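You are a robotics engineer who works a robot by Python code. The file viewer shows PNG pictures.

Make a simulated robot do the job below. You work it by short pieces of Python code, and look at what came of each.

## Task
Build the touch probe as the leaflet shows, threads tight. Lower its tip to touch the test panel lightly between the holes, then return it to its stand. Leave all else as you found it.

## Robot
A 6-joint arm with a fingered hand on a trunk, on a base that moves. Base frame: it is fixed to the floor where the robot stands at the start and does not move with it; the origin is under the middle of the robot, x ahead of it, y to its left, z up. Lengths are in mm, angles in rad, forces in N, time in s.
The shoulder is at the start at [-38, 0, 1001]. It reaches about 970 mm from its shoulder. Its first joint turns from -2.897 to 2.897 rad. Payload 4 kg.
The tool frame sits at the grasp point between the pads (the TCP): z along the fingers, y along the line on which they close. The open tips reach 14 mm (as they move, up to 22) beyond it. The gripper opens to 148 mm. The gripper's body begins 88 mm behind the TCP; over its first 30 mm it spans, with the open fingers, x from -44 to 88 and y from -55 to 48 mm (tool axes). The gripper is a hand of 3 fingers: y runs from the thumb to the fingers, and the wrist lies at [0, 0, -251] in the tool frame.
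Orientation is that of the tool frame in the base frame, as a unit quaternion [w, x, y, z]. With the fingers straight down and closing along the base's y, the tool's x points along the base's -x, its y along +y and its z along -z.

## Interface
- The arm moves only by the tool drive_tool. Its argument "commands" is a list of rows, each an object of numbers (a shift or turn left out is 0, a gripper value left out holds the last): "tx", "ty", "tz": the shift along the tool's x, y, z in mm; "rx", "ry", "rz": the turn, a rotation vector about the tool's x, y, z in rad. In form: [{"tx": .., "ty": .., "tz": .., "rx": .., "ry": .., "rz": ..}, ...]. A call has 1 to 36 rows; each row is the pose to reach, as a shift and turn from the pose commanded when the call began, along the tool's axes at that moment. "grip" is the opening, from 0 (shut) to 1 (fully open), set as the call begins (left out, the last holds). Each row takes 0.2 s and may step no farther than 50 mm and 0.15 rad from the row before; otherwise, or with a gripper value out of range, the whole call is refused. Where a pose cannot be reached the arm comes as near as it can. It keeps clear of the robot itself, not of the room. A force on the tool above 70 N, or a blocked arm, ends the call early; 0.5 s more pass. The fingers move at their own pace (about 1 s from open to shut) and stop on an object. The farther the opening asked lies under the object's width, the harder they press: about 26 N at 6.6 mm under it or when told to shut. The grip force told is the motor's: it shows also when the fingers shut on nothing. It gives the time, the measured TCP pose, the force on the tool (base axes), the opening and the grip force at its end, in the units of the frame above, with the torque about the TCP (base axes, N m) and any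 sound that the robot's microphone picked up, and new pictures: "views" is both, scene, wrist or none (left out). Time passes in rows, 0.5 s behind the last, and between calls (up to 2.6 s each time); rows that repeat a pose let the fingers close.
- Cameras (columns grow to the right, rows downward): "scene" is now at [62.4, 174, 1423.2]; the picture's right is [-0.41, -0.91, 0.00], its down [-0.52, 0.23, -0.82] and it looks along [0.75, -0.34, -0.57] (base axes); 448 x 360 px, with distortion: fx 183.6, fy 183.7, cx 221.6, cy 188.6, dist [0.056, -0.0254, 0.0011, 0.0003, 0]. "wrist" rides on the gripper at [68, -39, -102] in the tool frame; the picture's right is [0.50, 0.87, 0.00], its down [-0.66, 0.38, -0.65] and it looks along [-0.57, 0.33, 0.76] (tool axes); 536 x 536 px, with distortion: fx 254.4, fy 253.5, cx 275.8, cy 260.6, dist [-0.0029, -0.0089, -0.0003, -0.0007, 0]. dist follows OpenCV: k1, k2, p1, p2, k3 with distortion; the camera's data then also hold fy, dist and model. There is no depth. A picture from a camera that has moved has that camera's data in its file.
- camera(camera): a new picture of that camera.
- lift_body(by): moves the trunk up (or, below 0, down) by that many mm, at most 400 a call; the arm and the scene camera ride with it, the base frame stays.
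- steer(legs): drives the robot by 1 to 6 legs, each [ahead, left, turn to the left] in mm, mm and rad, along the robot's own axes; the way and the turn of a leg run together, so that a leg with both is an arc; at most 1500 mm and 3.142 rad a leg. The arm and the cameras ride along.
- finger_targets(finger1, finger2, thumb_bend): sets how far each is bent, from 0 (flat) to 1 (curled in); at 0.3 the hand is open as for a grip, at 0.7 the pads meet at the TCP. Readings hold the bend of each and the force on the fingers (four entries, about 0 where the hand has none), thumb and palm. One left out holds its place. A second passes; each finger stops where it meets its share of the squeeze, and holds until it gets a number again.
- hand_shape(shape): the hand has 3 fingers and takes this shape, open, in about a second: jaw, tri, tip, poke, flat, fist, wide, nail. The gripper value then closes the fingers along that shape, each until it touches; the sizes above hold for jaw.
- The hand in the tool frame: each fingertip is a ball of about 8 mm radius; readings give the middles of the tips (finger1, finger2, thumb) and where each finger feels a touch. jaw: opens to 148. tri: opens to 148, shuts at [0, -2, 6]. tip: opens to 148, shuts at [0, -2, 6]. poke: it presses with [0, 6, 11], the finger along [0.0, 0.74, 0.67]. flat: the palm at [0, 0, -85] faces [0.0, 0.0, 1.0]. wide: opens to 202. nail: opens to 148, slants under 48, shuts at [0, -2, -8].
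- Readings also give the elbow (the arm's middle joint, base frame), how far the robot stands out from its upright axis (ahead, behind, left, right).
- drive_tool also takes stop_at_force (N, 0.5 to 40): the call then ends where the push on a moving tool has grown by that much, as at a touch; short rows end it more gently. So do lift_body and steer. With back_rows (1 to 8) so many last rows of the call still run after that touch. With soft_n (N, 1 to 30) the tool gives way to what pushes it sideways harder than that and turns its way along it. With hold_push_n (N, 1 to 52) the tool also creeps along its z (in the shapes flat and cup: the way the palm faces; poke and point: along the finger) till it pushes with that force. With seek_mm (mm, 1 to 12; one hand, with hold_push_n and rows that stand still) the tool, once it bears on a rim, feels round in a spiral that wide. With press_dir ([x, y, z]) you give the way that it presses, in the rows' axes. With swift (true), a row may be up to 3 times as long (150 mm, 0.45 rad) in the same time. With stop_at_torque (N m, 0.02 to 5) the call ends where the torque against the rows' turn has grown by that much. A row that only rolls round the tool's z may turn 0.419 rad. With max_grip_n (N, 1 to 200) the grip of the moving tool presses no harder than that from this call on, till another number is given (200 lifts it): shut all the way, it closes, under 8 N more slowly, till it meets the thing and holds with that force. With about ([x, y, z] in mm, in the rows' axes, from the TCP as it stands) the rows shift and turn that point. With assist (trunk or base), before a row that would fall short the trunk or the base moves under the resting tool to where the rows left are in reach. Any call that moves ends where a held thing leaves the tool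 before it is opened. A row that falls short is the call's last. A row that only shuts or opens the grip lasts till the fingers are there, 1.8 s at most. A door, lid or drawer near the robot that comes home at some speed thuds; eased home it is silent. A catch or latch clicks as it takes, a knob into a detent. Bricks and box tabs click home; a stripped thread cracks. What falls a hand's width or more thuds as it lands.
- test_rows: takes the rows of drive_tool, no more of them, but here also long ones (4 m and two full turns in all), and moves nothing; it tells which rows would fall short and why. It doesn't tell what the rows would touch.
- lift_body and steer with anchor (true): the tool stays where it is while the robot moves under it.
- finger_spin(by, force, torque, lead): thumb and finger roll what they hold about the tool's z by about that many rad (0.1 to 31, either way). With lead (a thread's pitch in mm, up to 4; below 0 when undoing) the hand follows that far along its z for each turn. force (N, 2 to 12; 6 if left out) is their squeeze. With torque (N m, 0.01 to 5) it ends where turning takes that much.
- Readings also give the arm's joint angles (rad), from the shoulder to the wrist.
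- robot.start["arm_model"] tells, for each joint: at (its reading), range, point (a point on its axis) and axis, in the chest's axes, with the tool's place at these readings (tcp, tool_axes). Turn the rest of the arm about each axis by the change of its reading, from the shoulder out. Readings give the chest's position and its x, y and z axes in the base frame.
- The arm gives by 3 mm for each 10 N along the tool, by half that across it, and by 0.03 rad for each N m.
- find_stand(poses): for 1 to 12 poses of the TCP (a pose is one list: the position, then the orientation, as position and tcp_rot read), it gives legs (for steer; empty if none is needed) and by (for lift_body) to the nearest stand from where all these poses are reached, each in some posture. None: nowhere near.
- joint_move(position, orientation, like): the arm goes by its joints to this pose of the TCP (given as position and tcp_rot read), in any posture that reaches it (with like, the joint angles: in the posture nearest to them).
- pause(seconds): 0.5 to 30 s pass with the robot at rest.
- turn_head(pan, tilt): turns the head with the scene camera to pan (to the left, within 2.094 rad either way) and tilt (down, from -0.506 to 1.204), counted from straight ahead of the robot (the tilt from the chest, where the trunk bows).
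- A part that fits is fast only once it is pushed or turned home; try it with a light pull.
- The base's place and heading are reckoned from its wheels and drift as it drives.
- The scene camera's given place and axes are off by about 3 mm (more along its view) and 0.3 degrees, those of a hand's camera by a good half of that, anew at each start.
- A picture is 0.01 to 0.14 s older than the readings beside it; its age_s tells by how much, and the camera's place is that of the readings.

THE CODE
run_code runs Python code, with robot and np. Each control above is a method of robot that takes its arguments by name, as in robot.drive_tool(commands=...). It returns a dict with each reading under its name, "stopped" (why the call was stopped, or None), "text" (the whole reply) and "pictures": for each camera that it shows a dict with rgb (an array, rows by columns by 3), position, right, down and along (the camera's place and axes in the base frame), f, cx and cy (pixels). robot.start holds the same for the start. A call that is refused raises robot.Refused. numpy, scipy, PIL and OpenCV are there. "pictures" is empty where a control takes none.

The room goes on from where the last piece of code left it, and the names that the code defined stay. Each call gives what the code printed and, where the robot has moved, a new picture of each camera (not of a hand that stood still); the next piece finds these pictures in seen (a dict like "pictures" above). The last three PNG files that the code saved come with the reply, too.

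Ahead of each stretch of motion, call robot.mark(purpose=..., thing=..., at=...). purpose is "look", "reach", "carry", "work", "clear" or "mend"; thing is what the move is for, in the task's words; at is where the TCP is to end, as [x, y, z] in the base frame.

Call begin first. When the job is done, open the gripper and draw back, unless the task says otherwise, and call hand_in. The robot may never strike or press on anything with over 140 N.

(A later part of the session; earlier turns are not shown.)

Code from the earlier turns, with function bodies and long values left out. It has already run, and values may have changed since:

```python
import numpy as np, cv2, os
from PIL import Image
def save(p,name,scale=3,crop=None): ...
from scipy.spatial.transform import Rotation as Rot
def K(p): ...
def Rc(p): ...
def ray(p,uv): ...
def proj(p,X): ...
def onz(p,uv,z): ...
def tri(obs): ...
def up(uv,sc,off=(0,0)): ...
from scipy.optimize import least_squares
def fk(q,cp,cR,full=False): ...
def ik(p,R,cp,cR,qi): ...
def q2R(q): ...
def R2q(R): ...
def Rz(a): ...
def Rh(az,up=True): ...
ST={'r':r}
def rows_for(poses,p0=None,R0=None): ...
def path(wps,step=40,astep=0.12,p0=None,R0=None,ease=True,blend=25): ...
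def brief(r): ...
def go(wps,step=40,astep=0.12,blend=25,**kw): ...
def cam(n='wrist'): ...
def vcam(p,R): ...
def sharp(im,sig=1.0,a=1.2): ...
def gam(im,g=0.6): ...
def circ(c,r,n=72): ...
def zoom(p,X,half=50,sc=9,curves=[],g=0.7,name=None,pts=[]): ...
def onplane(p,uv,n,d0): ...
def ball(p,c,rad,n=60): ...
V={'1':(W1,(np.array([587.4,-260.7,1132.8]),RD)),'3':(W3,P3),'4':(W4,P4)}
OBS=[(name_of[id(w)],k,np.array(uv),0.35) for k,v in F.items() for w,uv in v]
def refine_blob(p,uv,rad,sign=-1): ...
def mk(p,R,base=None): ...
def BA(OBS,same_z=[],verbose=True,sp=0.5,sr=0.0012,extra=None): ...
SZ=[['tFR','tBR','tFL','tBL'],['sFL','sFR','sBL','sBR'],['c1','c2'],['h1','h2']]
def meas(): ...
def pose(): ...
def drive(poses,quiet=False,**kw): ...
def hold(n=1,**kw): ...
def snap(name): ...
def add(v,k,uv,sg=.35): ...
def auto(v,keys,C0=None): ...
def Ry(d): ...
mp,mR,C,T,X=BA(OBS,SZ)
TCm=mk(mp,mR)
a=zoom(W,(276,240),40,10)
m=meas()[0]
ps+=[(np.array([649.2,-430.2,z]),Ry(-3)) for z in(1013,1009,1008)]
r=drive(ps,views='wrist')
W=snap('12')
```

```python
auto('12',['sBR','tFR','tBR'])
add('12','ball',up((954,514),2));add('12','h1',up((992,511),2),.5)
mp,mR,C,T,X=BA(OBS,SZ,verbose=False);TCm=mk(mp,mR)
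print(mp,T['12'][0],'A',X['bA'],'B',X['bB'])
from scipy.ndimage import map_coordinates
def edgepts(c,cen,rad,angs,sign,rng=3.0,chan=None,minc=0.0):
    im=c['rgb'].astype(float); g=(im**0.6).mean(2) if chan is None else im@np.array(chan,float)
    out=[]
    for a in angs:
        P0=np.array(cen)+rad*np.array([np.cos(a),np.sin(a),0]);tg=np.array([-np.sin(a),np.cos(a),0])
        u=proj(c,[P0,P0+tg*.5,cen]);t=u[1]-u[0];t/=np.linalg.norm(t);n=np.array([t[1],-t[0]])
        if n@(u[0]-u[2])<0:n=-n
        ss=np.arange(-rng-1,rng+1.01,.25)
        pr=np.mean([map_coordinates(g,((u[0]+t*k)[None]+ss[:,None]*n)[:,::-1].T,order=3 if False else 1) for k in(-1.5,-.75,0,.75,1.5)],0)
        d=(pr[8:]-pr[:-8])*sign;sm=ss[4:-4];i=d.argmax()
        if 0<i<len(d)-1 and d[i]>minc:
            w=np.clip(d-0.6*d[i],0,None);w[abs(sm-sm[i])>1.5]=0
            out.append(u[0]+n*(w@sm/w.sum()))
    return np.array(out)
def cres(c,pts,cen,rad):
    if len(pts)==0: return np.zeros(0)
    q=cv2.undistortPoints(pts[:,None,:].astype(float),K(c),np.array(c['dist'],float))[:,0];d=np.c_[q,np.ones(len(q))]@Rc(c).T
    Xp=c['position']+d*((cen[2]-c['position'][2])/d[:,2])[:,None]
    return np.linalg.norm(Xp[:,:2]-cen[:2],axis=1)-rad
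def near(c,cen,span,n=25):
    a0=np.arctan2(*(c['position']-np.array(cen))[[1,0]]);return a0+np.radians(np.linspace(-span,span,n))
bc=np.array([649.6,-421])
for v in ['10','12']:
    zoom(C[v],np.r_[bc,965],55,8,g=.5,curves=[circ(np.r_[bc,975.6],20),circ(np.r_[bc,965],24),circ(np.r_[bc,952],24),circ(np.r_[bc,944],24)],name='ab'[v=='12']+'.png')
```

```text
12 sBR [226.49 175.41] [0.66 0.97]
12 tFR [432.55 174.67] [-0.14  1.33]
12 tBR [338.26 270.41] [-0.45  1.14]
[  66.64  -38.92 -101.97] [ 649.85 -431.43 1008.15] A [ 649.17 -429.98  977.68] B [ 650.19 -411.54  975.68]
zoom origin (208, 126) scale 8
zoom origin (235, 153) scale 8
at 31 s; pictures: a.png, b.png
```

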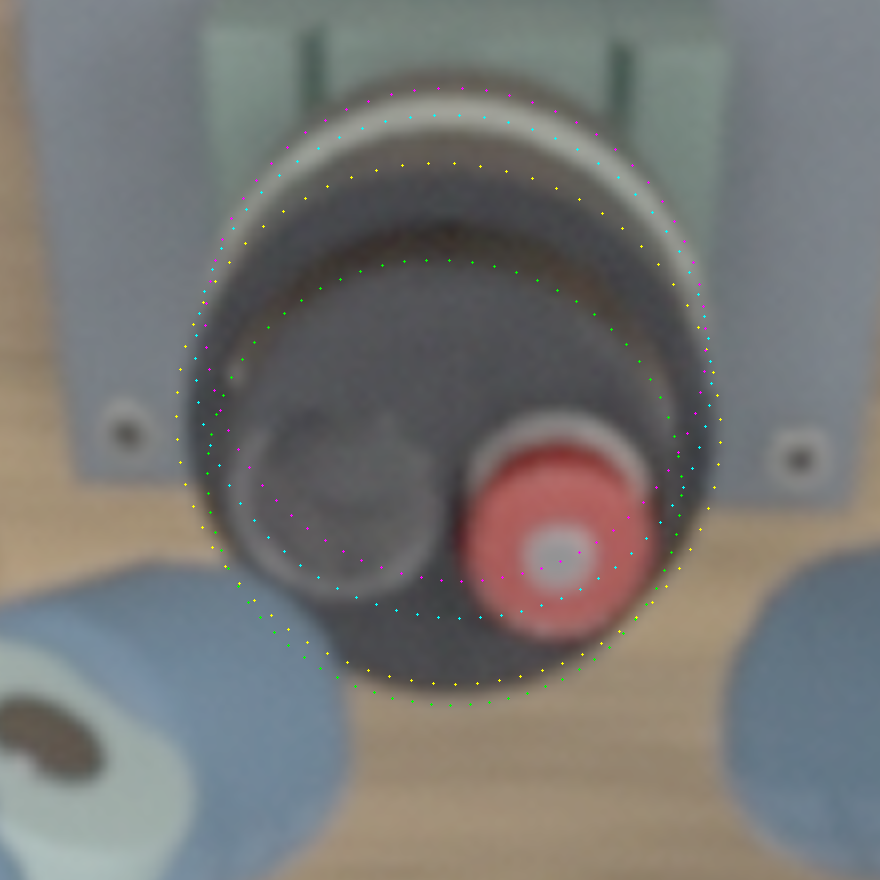

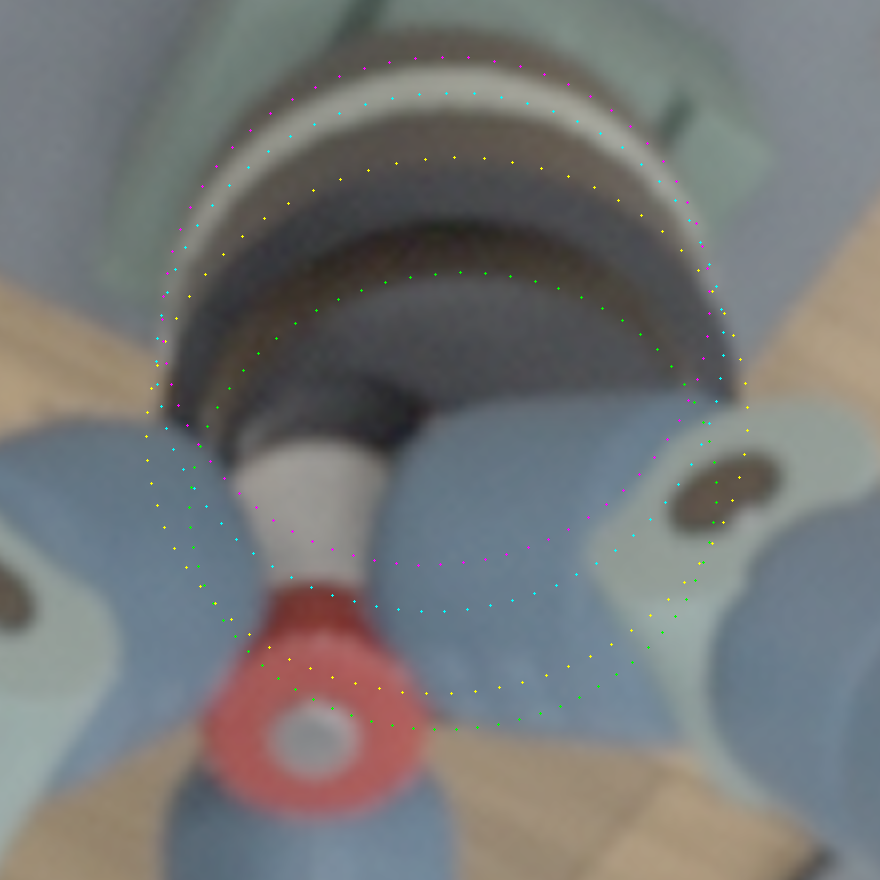

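```python
def fitbody(views,x0,verbose=True):
    x=np.array(x0,float) # cx,cy,R,rn,ztop,zb1,zb2,zneckfoot
    for it in range(3):
        E=[]
        for v in views:
            c=C[v];cen=lambda z:np.r_[x[:2],z]
            sp={'1':60,'3':65,'7':65,'8':60,'10':65,'12':60}.get(v,60)
            E.append((c,5,2,edgepts(c,cen(x[5]),x[2],near(c,cen(0),sp),+1,2)))
            E.append((c,6,2,edgepts(c,cen(x[6]),x[2],near(c,cen(0),sp*.7),-1,2)))
            E.append((c,4,3,edgepts(c,cen(x[4]),x[3],near(c,cen(0),45),-1,2)))
            E.append((c,7,3,edgepts(c,cen(x[7]),x[3],near(c,cen(0),45),+1,2)))
            if v in('3',): E.append((c,4,3,edgepts(c,cen(x[4]),x[3],np.pi+near(c,cen(0),40),+1,2)))
            if v in('10',): E.append((c,4,3,edgepts(c,cen(x[4]),x[3],np.pi+near(c,cen(0),20),+1,2)))
        f=lambda x:np.concatenate([cres(c,pts,np.r_[x[:2],x[zi]],x[ri]) for c,zi,ri,pts in E])
        so=least_squares(f,x,loss='soft_l1',f_scale=.2);x=so.x
    if verbose: print(x,np.std(so.fun),len(so.fun))
    return x
xb=fitbody(['1','3','7','8','10','12'],[649.4,-421,23,19.4,975.6,954.5,945,963])
o12=(216,145)
print('pip',onz(TCm,up((582,1004),10,o12),0.0))
for z in(25,26): 
    e=onz(TCm,up((582,628),10,o12),z);cc=e-7.25*np.array([.866,-.5,0]);print('cell foot',cc,T['12'][0]+T['12'][1]@cc)
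print('mirror of B',2*xb[:2]-X['bB'][:2])
zoom(C['10'],np.r_[bc,970],45,12,g=.5,curves=[circ(np.r_[xb[:2],xb[4]],xb[3]),circ(np.r_[2*xb[:2]-X['bB'][:2],xb[4]],8),circ(X['bA'],9)],name='a.png');
```

```text
[ 649.8  -420.78   23.46   19.52  974.68  953.73  944.49  964.31] 0.2576106250188379 637
pip [-1.27 -0.41  0.  ]
cell foot [-1.19 -0.53 25.  ] [ 650.93 -432.1   983.15]
cell foot [-1.67 -0.25 26.  ] [ 651.42 -431.86  982.15]
mirror of B [ 649.41 -430.02]
zoom origin (218, 139) scale 12
at 31 s; pictures: a.png
```

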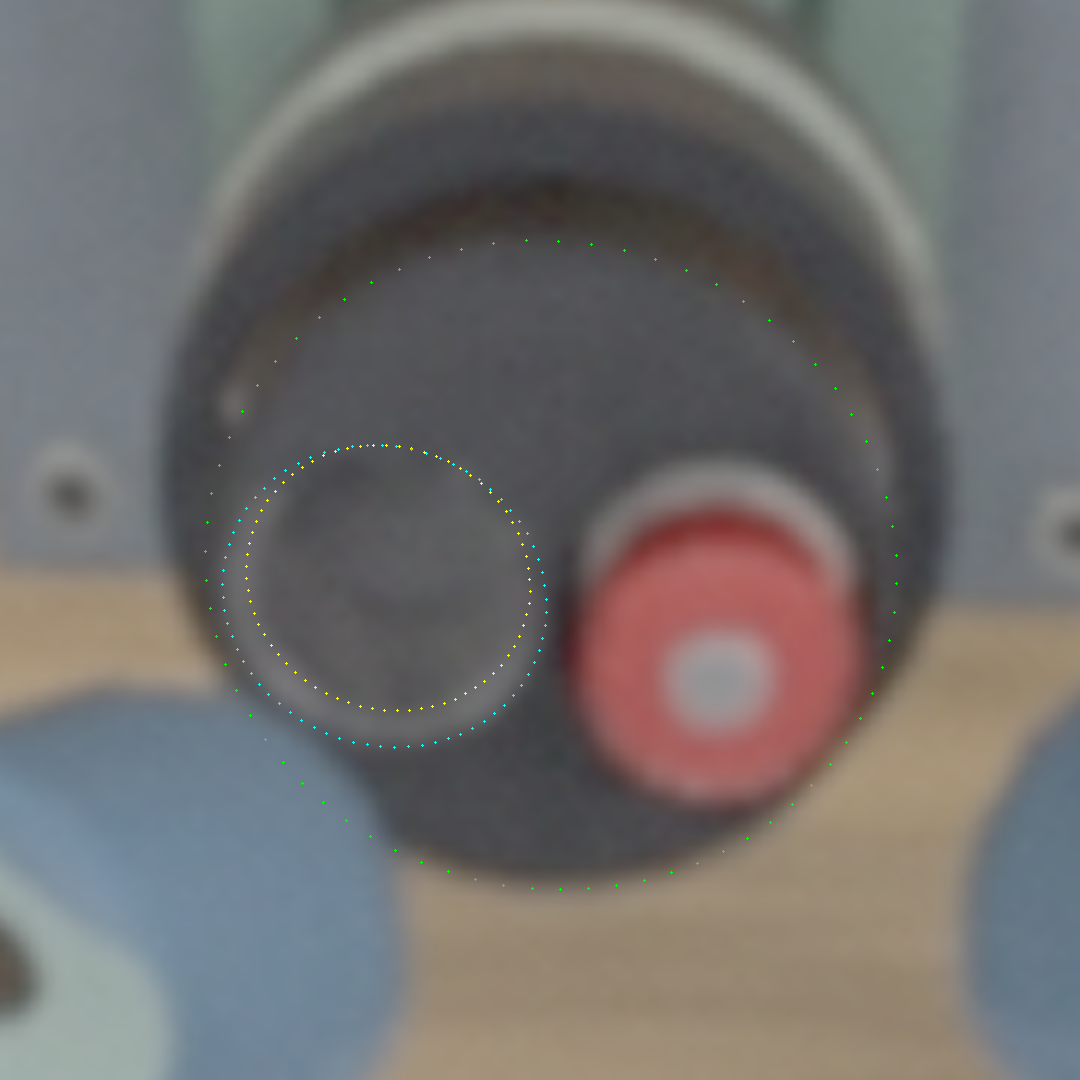

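```python
ST['cmd']=(T['12'][0].copy(),(Rot.from_rotvec([-.002,.003,0]).as_matrix()@Ry(-3)))
p=T['12'][0]+[-1.5,1.9,0]
ps=[(np.r_[p[:2],z],Ry(-3)) for z in [1007,1005,1003,1002,1001,1000,999,998,997,996,995,994,993]]
r=drive(ps,stop_at_force=3,views='wrist')
W=snap('13');zoom(W,(276,205),60,10,name='a.png',g=.5);
```

```text
t 33.5 pos [647.6, -427.5, 993.0] rot [0.0, 0.03, 1.0, 0.003] F [-0.1, -0.7, -0.4] M [-0.01, -0.01, -0.03] w 11.8 gf 9.5 stopped None
   ff [8.2, 8.5, 0.1, 0.0, 9.7, 0.1] tips [[10.5, 6.4, 4.5], [-11.2, 4.3, 5.8], [-0.3, -13.0, 5.0]] q [0.305, 0.393, 0.0, 1.237, 0.066, 1.325, -1.829]
   > touch: [[7.2, 2.7, 5.4], [-6.7, 1.7, 5.3], [0.5, -7.8, 5.1]]
   > joints allow a turn about the tool's z of: [4.712, -1.047]
   meas-cmd [-0.75  2.03  0.  ] [ 6.   -0.16 -7.62]
zoom origin (216, 145) scale 10
at 33 s; pictures: scene, wrist, a.png
```

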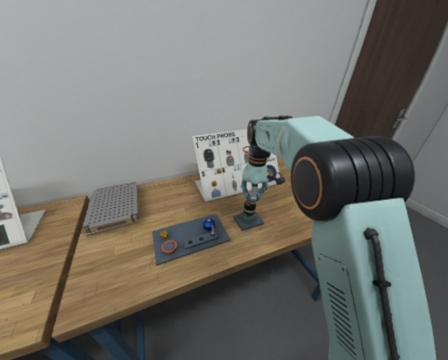

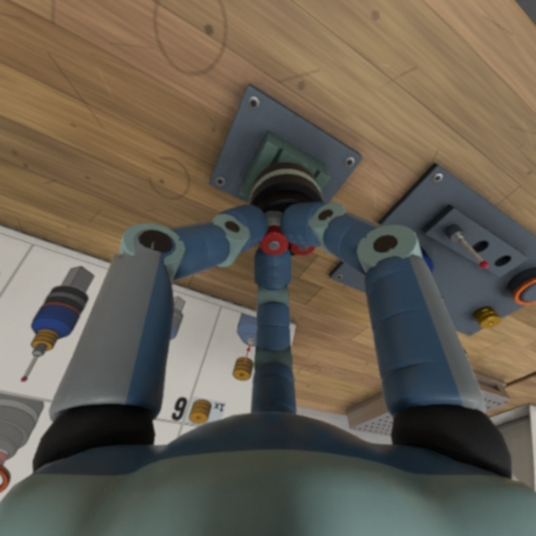

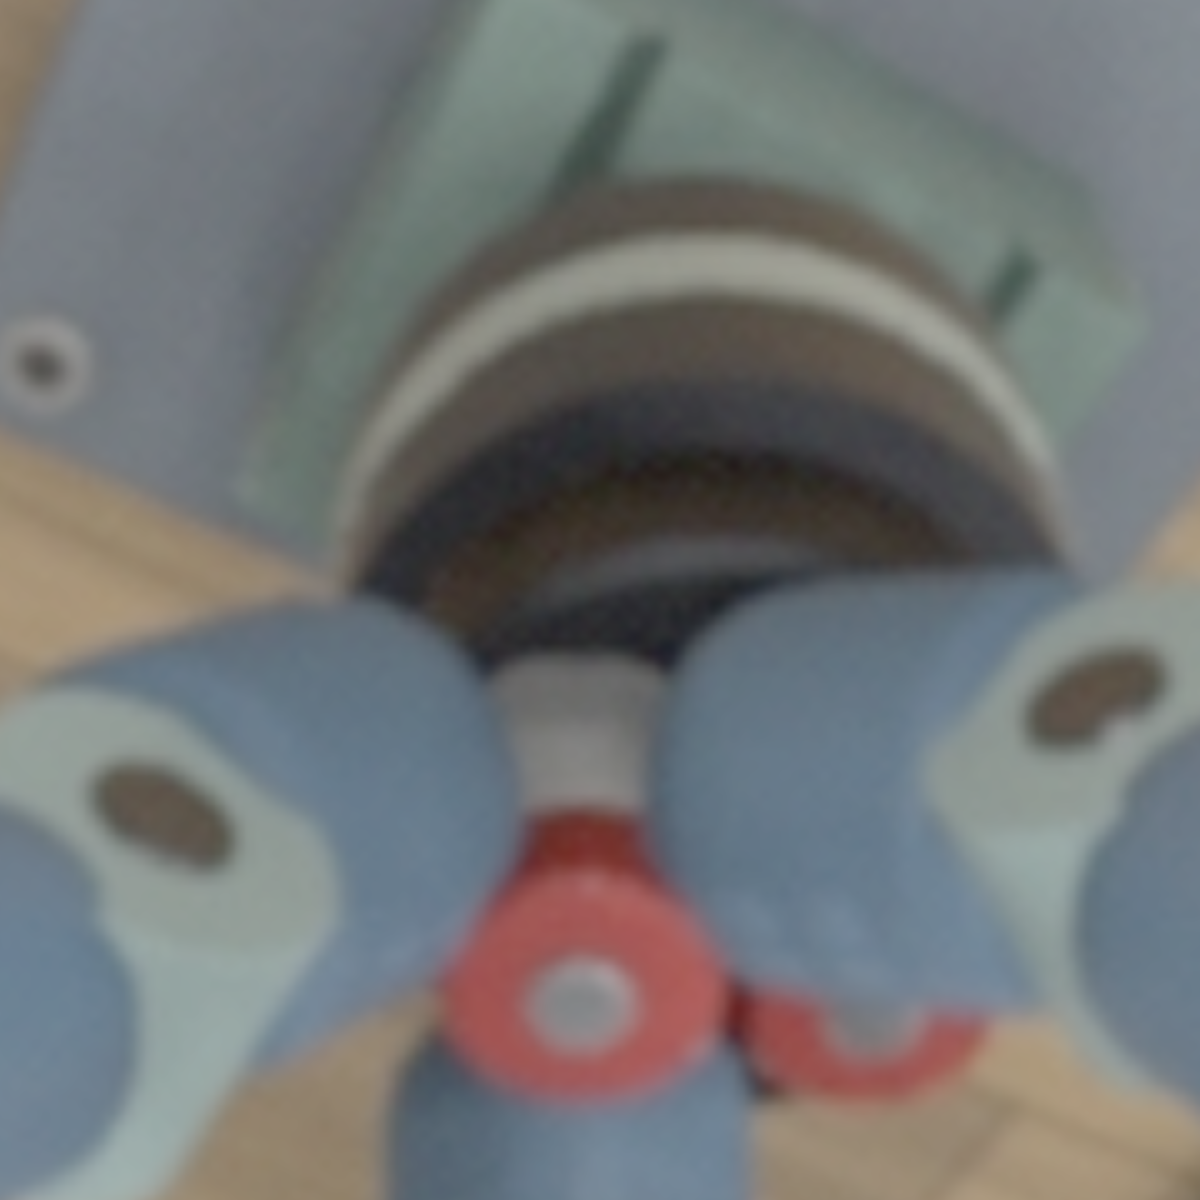

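```python
robot.mark(purpose='clear',thing='second cell',at=[648,-429,1035])
p=pose()[0]
r=drive([pose(),pose()]+path([(np.r_[p[:2],1035],Ry(-3))],step=25),grip=0.17,views='wrist')
W=snap('14');auto('14',['sFL','sFR','sBR','tFR'])
zoom(W,(286,185),50,12,name='a.png',g=.5);
```

```text
t 35.6 pos [649.2, -429.7, 1034.4] rot [0.0, 0.03, 1.0, 0.003] F [-0.1, 1.0, -0.1] M [0.02, -0.01, 0.01] w 26.1 gf 0.2 stopped None
   ff [0.0, 0.0, 0.0, 0.0, 0.0, 0.0] tips [[18.2, 10.2, 6.0], [-18.8, 10.1, 6.4], [-0.5, -21.5, 6.6]] q [0.312, 0.382, 0.0, 1.14, 0.066, 1.433, -1.829]
   > joints allow a turn about the tool's z of: [4.712, -1.047]
   meas-cmd [ 0.85 -0.17 -0.6 ] [ 6.   -0.16 -7.62]
14 sFL [340.14 147.1 ] [0.77 0.94]
14 sFR [257.27  94.99] [0.68 0.85]
14 sBR [227.84 164.37] [0.91 0.91]
14 tFR [417.57 161.82] [0.59 1.04]
zoom origin (236, 135) scale 12
at 36 s; pictures: scene, wrist, a.png
```

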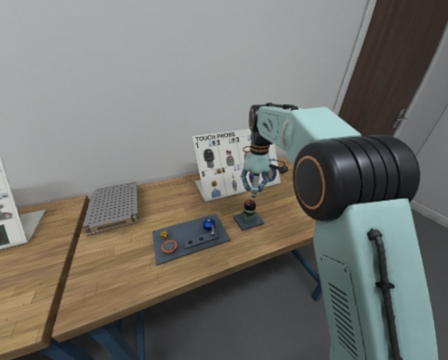

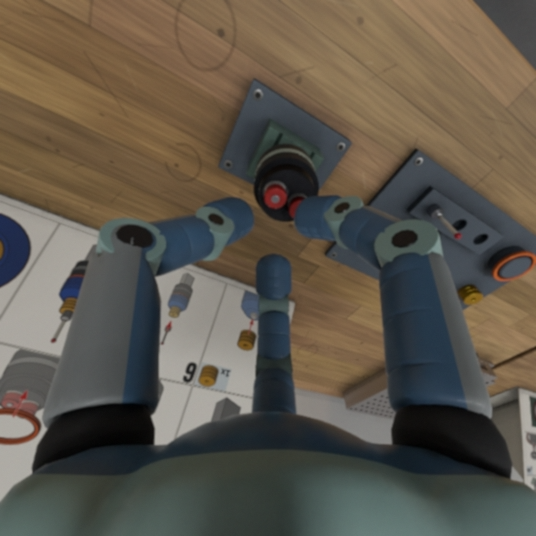

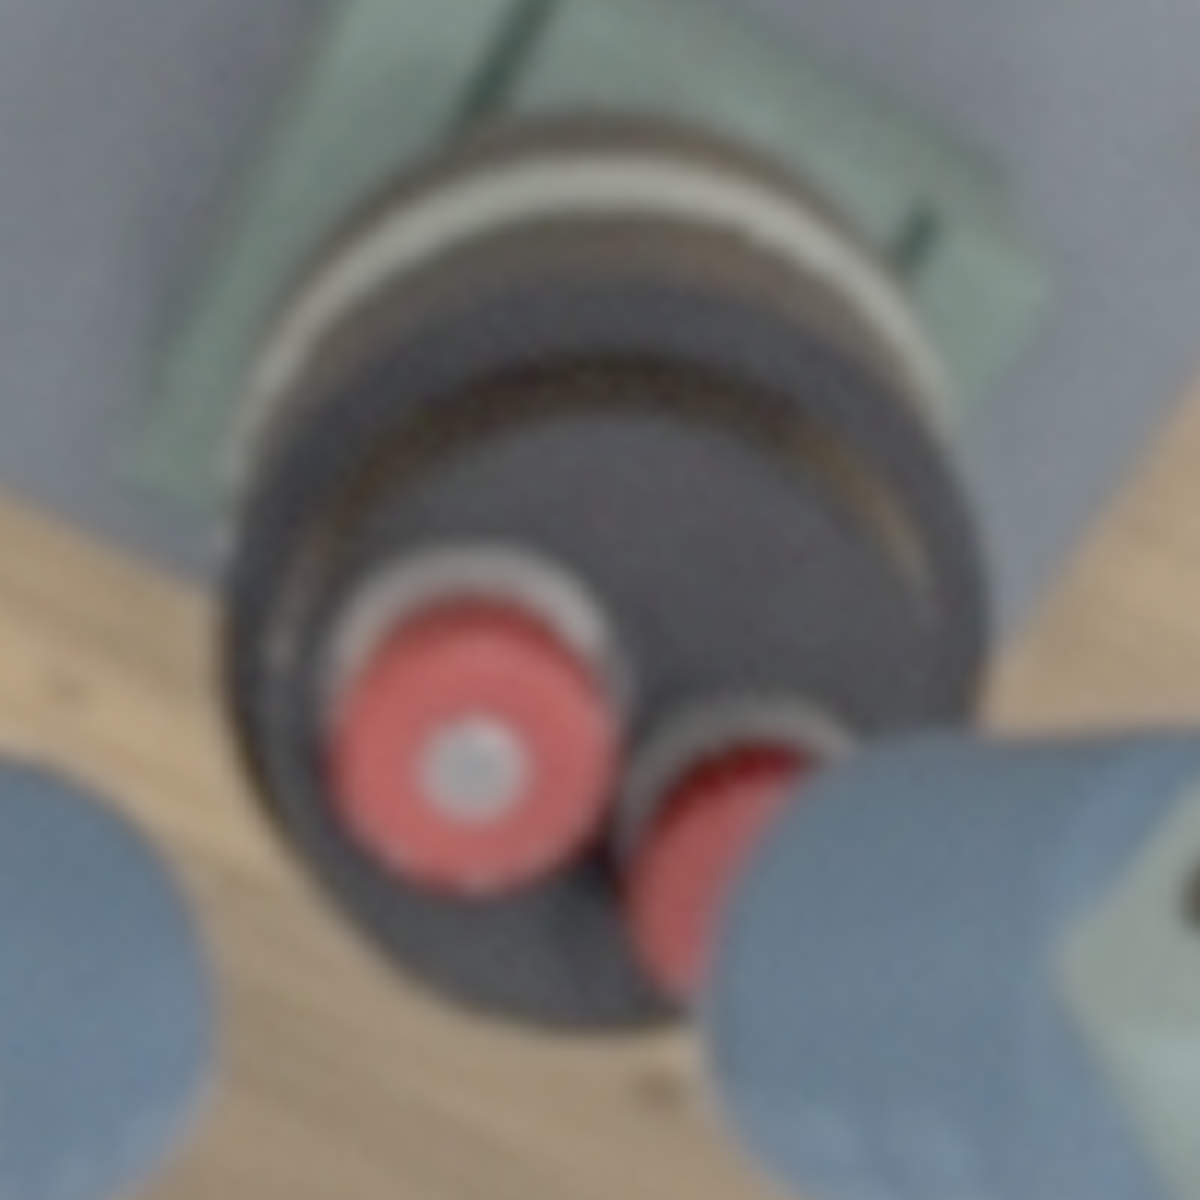

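```python
mp,mR,C,T,X=BA(OBS,SZ,verbose=False);TCm=mk(mp,mR)
print([onz(C['14'],up((473,768),12,(236,135)),z) for z in(984,986,988)])
def fitcirc(views,x0,chan,sign,angf=None,rng=3,minc=10):
    x=np.array(x0,float)
    for it in range(4):
        E=[(C[v],edgepts(C[v],x[:3],x[3],np.linspace(0,2*np.pi,48,endpoint=False) if angf is None else angf(C[v],x[:3]),sign,rng,chan,minc)) for v in views]
        so=least_squares(lambda x:np.concatenate([cres(c,p,x[:3],x[3]) for c,p in E]),x,loss='soft_l1',f_scale=.2);x=so.x
    print(x,np.std(so.fun),len(so.fun));return x
rx=fitcirc(['1','4','5','14'],[634,-100.5,903,24],[1,0,-1],-1,rng=4)
ri=fitcirc(['1','4','5','14'],np.r_[rx[:3],20],[1,0,-1],+1,rng=4)
a=zoom(C['5'],rx[:3],80,5,curves=[circ(rx[:3],rx[3]),circ(ri[:3],ri[3]),circ(np.r_[rx[:2],886.5],22)],g=.6)
b=zoom(C['14'],rx[:3],40,10,curves=[circ(rx[:3],rx[3]),circ(ri[:3],ri[3]),circ(np.r_[rx[:2],886.5],22)],g=.6)
Image.fromarray(np.hstack([a,b])).save('a.png')
zoom(seen['wrist'] if False else V['12'][0],(505,290),35,12,name='b.png',g=.5);
```

```text
[array([ 649.95, -429.3 ,  984.  ]), array([ 649.02, -429.77,  986.  ]), array([ 648.1 , -430.25,  988.  ])]
[635.41 -98.75 904.3   24.64] 1.2893724738182741 192
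[ 634.37 -101.16  907.54   18.66] 0.6202304313066637 184
zoom origin (365, 65) scale 5
zoom origin (473, 226) scale 10
zoom origin (470, 255) scale 12
at 36 s; pictures: a.png, b.png
```

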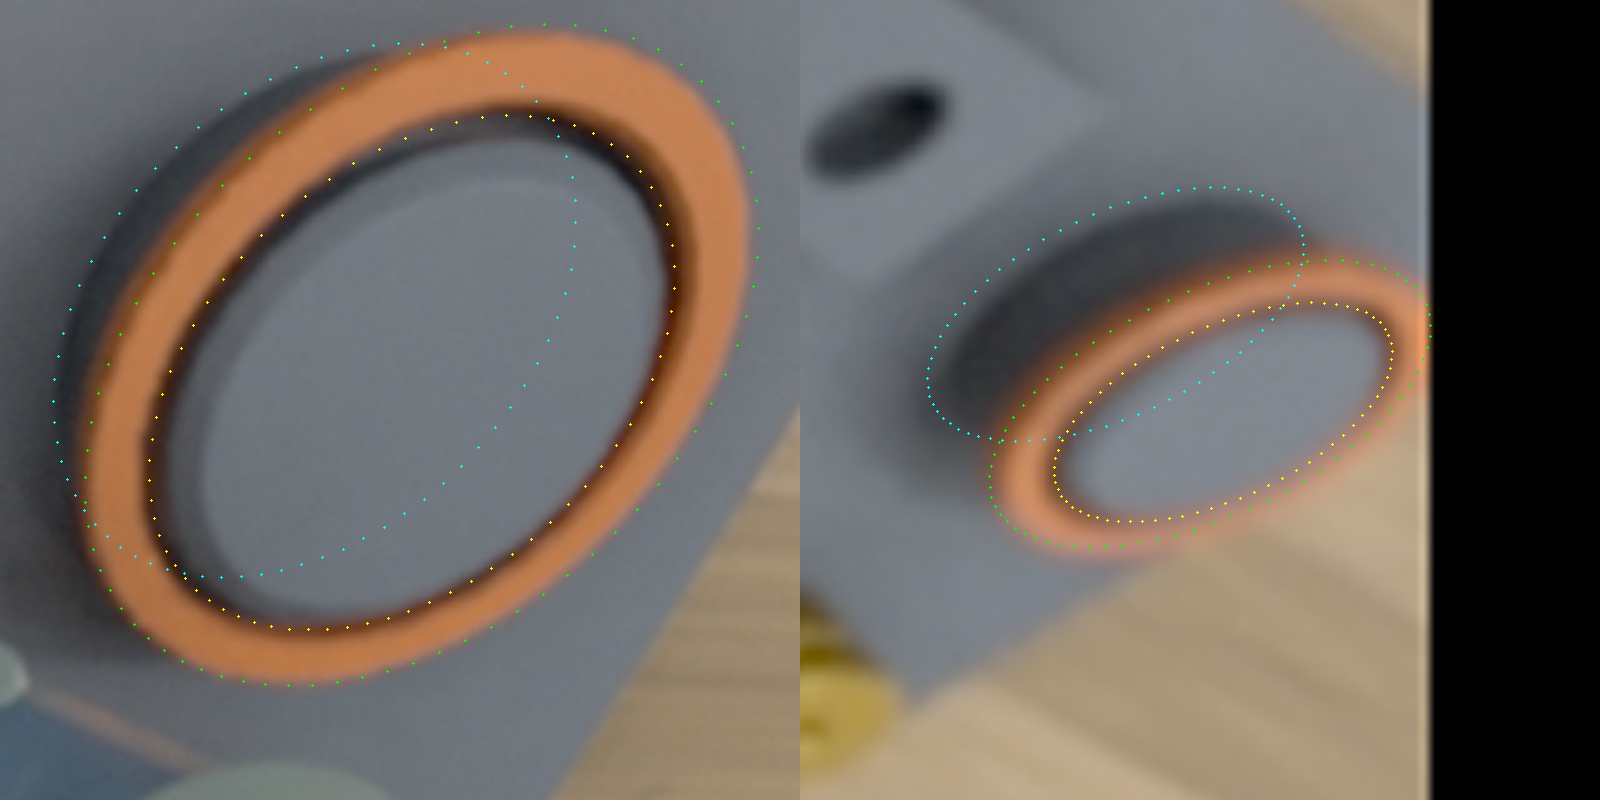

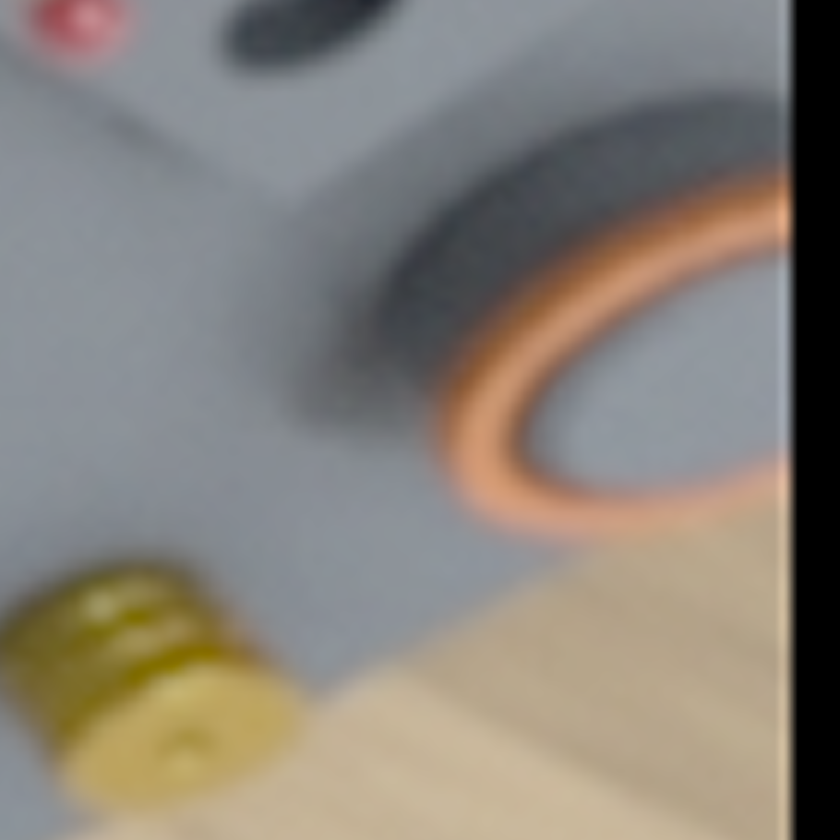

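```python
robot.mark(purpose='reach',thing='O-ring',at=[634.5,-100.3,912])
ST['cmd']=(np.array([648.9,-429.6,1034.7]),Rot.from_rotvec([.002,0,-.003]).as_matrix()@Ry(-3))
ps=path([([636,-150,1020],Ry(15)),([634.5,-100.3,985],Ry(20)),([634.5,-100.3,940],Ry(20))],step=38)
ps+=[(np.array([634.5,-100.3,z]),Ry(20)) for z in(936,935)]
r=drive(ps,grip=0.44,views='wrist')
W=snap('15');save(W,'b.png',2)
zoom(W,(276,225),70,9,name='a.png',g=.7,curves=[circ([634.5,-100.3,906],23.7)]);
```

```text
t 38.8 pos [633.2, -98.4, 936.6] rot [0.0, -0.173, 0.985, -0.001] F [-0.2, 0.2, 0.3] M [-0.02, -0.01, 0.0] w 65.8 gf 0.0 stopped None
   ff [0.0, 0.0, 0.0, 0.0, 0.1, 0.0] tips [[34.6, 19.5, 5.9], [-34.9, 20.3, 5.1], [0.5, -41.0, 5.8]] q [-0.335, 0.398, 0.0, 1.4, -0.072, 1.157, -1.562]
   > joints allow a turn about the tool's z of: [4.538, -1.396]
   meas-cmd [-1.3  1.9  1.6] [-1.97 -0.35 -1.34]
zoom origin (206, 155) scale 9
at 39 s; pictures: scene, wrist, b.png, a.png
```

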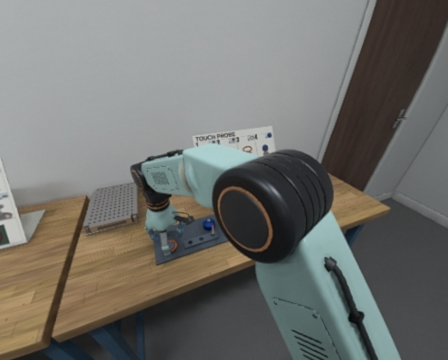

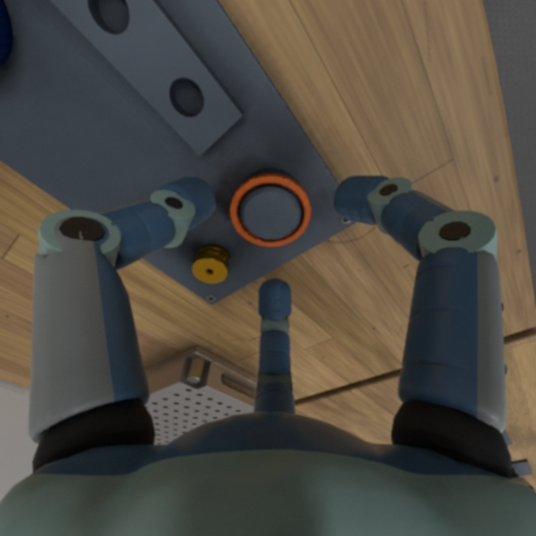

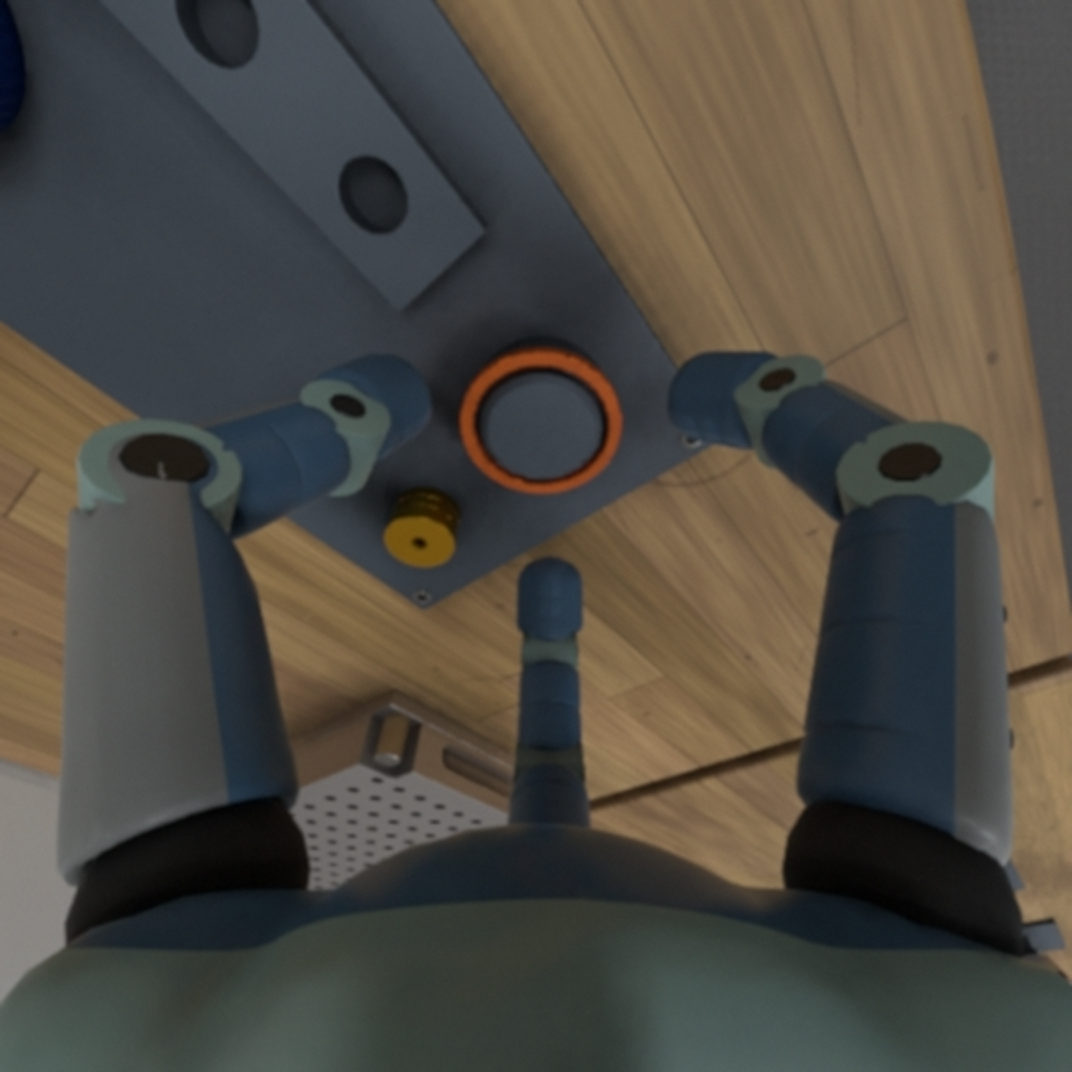

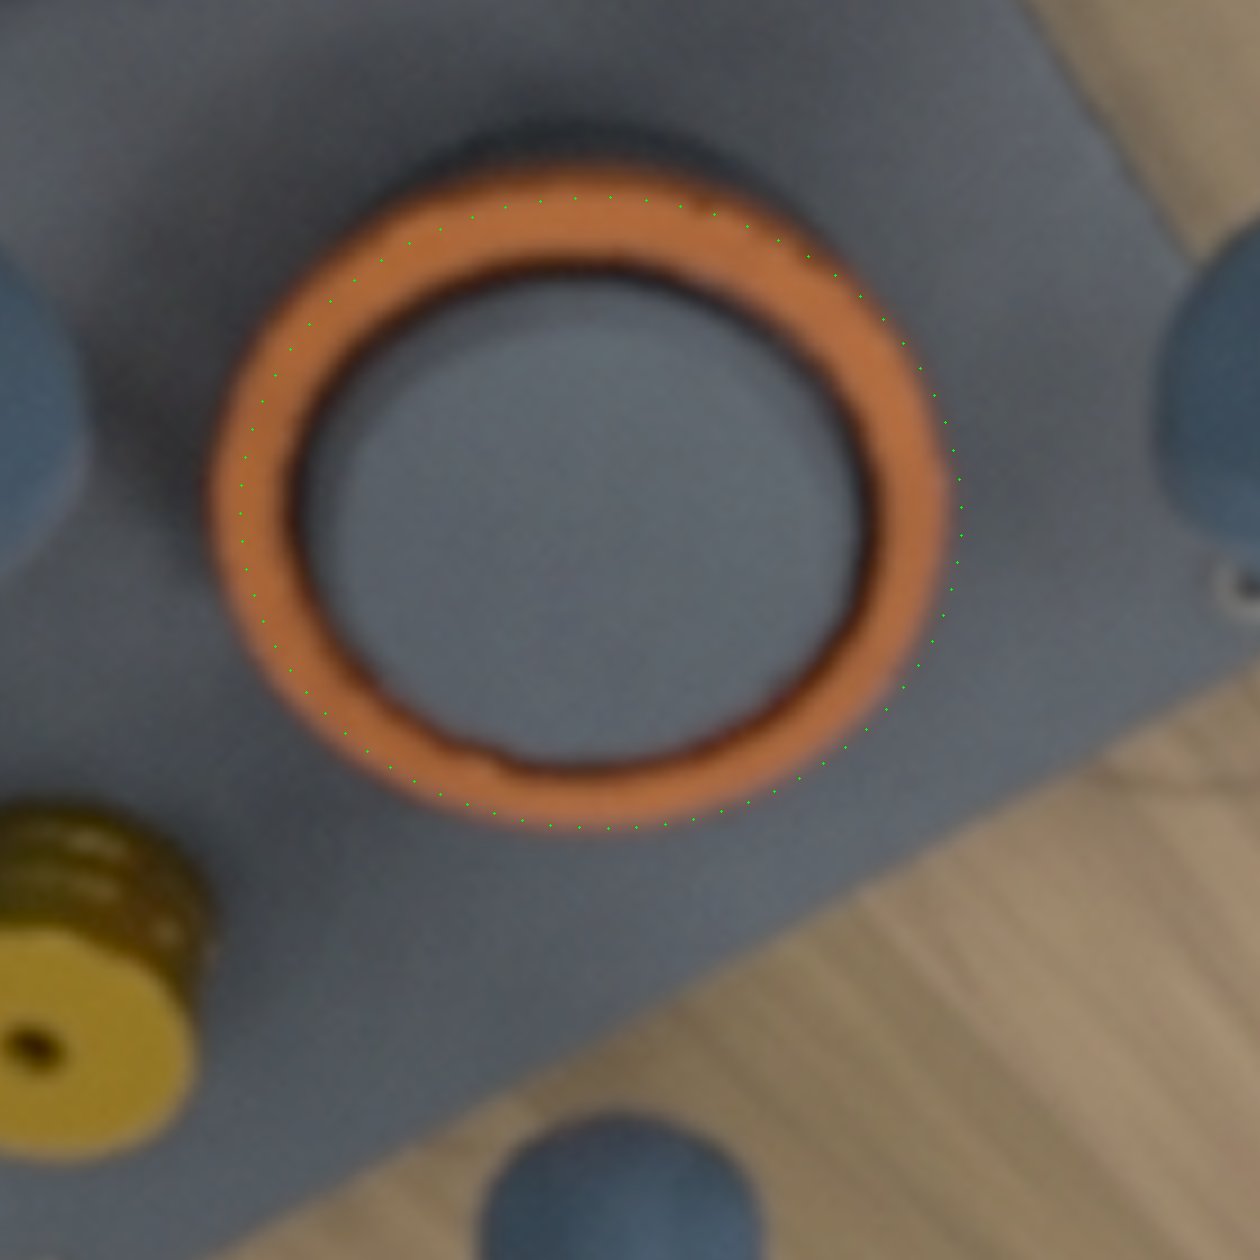

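```python
auto('15',['tBL']);add('15','brass',up((34,1050),9,(206,155)));add('15','h1',up((373,194),2),.5);add('15','tFL',up((691,441),2),.6)
add('12','brass',up((183,747),12,(470,255)),.6)
mp,mR,C,T,X=BA(OBS,SZ,verbose=False);TCm=mk(mp,mR)
def rays(c,pts):
    q=cv2.undistortPoints(np.array(pts,float)[:,None,:],K(c),np.array(c['dist'],float))[:,0];d=np.c_[q,np.ones(len(q))]@Rc(c).T
    return d/np.linalg.norm(d,axis=1)[:,None]
def orange_contours(c,cen,half=80,thr=.22):
    uv=proj(c,cen)[0];x0,y0=max(0,int(uv[0])-half),max(0,int(uv[1])-half)
    im=c['rgb'][y0:y0+2*half,x0:x0+2*half].astype(np.float32)
    im=cv2.resize(cv2.GaussianBlur(im,(0,0),.5),None,fx=4,fy=4,interpolation=cv2.INTER_CUBIC)
    m=((im[...,0]-im[...,1])/(im[...,0]+im[...,1]+10)>thr*.7).astype(np.uint8)
    cs,_=cv2.findContours(m,cv2.RETR_LIST,cv2.CHAIN_APPROX_NONE)
    P=np.vstack([c_[:,0,:] for c_ in cs if len(c_)>60])[::6]
    return (P+.5)/4-.5+[x0,y0]
def tor_res(c,d,cen,Rr,rt,Rm=np.eye(3)):
    Q=np.array(cen)+circ([0,0,0],Rr,361)@Rm.T-c['position']
    dist=np.linalg.norm(np.cross(Q[None],d[:,None]),axis=2).min(1);return dist-rt
x0=np.array([634.5,-100.3,906,22,2.2]);E=[]
for v in['1','4','5','15']:
    P=orange_contours(C[v],x0[:3],80 if v!='1' else 30);d=rays(C[v],P);k=abs(tor_res(C[v],d,x0[:3],x0[3],x0[4]))<2.2;E.append((C[v],d[k]))
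so=least_squares(lambda x:np.concatenate([tor_res(c,d,x[:3],x[3],x[4]) for c,d in E]),x0,loss='soft_l1',f_scale=.3);xr=so.x
print(xr,so.fun.std(),len(so.fun),[np.round(tor_res(c,d,xr[:3],xr[3],xr[4]).std(),2) for c,d in E],T['15'][0],X['brass'],mp)
```

```text
15 tBL [210.44 298.33] [-0.59  0.29]
[636.08 -98.4  903.14  22.16   2.83] 0.4449592528048216 1108 [np.float64(0.59), np.float64(0.38), np.float64(0.46), np.float64(0.32)] [632.22 -98.45 936.2 ] [699.55 -91.49 905.38] [  66.64  -38.47 -102.01]
at 39 s; pictures: none, as the robot has not moved
```

```python
ST['cmd']=(np.array([632.9,-98.8,935.9]),Ry(20))
r=go([([636.1,-98.4,922],Ry(20)),([636.1,-98.4,909],Ry(20))],step=10,blend=3,views='wrist')
W=snap('16')
def fit_ring_tool(W,x0,free=(0,1,2)):
    c=mk(mp,mR,W);c['rgb']=W['rgb'];x=np.array(x0,float)
    P=orange_contours(c,x[:3],70);d=rays(c,P)
    for th in(3,1.2):
        k=abs(tor_res(c,d,x[:3],xr[3],xr[4]))<th
        so=least_squares(lambda x:tor_res(c,d[k],x[:3],xr[3],xr[4],Rot.from_rotvec([x[3],x[4],0]).as_matrix() if len(x)>3 else np.eye(3)),x,loss='soft_l1',f_scale=.3);x=so.x
    print('ring in tool',np.round(x,3),so.fun.std(),k.sum());return x
fit_ring_tool(W,[0,0,6])
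zoom(W,(276,235),80,8,name='a.png',g=.7);
```

```text
t 39.8 pos [637.1, -97.0, 909.7] rot [0.0, -0.173, 0.985, -0.001] F [-0.9, -0.2, 0.4] M [-0.01, -0.04, 0.0] w 65.8 gf 0.0 stopped None
   ff [0.0, 0.0, 0.0, 0.0, 0.1, 0.0] tips [[34.6, 19.5, 5.9], [-34.9, 20.3, 5.1], [0.5, -41.0, 5.8]] q [-0.332, 0.438, 0.0, 1.414, -0.073, 1.105, -1.562]
   > joints allow a turn about the tool's z of: [4.538, -1.396]
   meas-cmd [1.  1.4 0.7] [-1.97 -0.35 -1.34]
ring in tool [ 1.22 -0.35  5.68] 0.40631236249944075 302
zoom origin (196, 155) scale 8
at 40 s; pictures: scene, wrist, a.png
```

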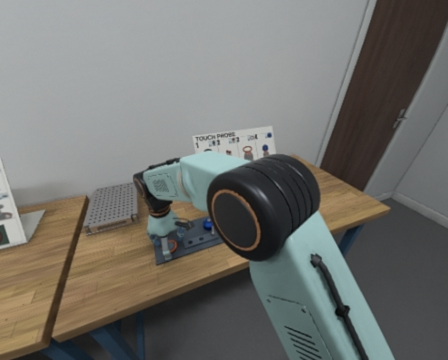

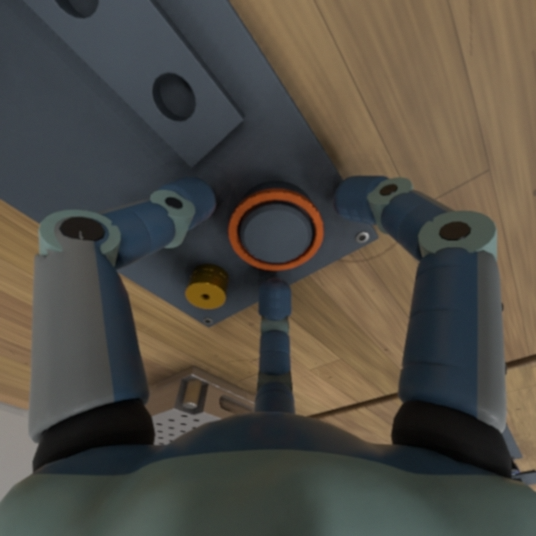

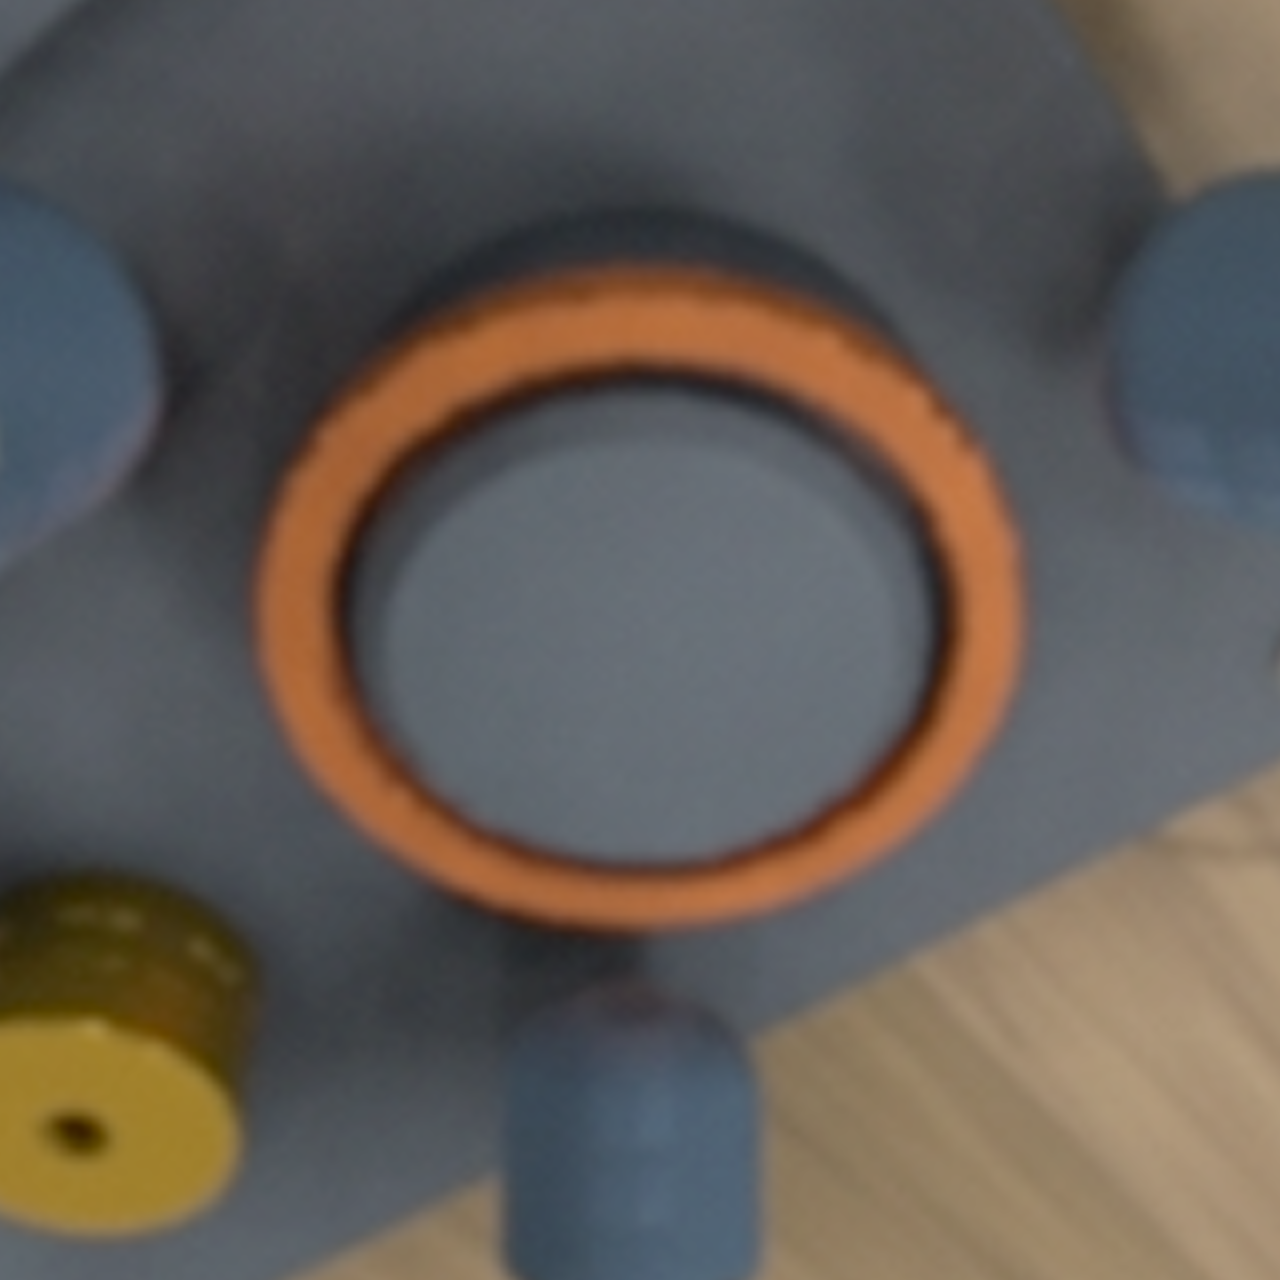

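```python
p,R=pose();p2=p+R@np.array([1.3,0,0])
r=drive([(p2,R)]*7,grip=0,max_grip_n=7,views='wrist')
W=snap('17');fit_ring_tool(W,[0,0,6,0,0]);zoom(W,(276,235),80,8,name='a.png',g=.7);
```

```text
t 41.4 pos [636.7, -98.7, 910.1] rot [0.0, -0.173, 0.985, -0.001] F [-0.1, 0.9, 0.2] M [0.0, -0.01, 0.04] w 44.0 gf 6.7 stopped None
   ff [5.4, 5.4, 0.1, 0.0, 5.2, 0.0] tips [[26.4, 13.2, 6.5], [-24.8, 14.8, 4.9], [0.3, -28.0, 4.9]] q [-0.33, 0.435, 0.0, 1.421, -0.073, 1.101, -1.562]
   > mean force: [0.04, -0.1, 0.14]
   > touch: [[20.6, 10.7, 6.2], [-21.0, 11.8, 5.3], [-0.3, -22.1, 5.0]]
   > joints allow a turn about the tool's z of: [4.538, -1.396]
   meas-cmd [1.82 0.14 1.1 ] [-1.97 -0.35 -1.34]
ring in tool [-1.43  1.09  5.46  0.   -0.02] 0.3028488235183995 273
zoom origin (196, 155) scale 8
at 41 s; pictures: scene, wrist, a.png
```

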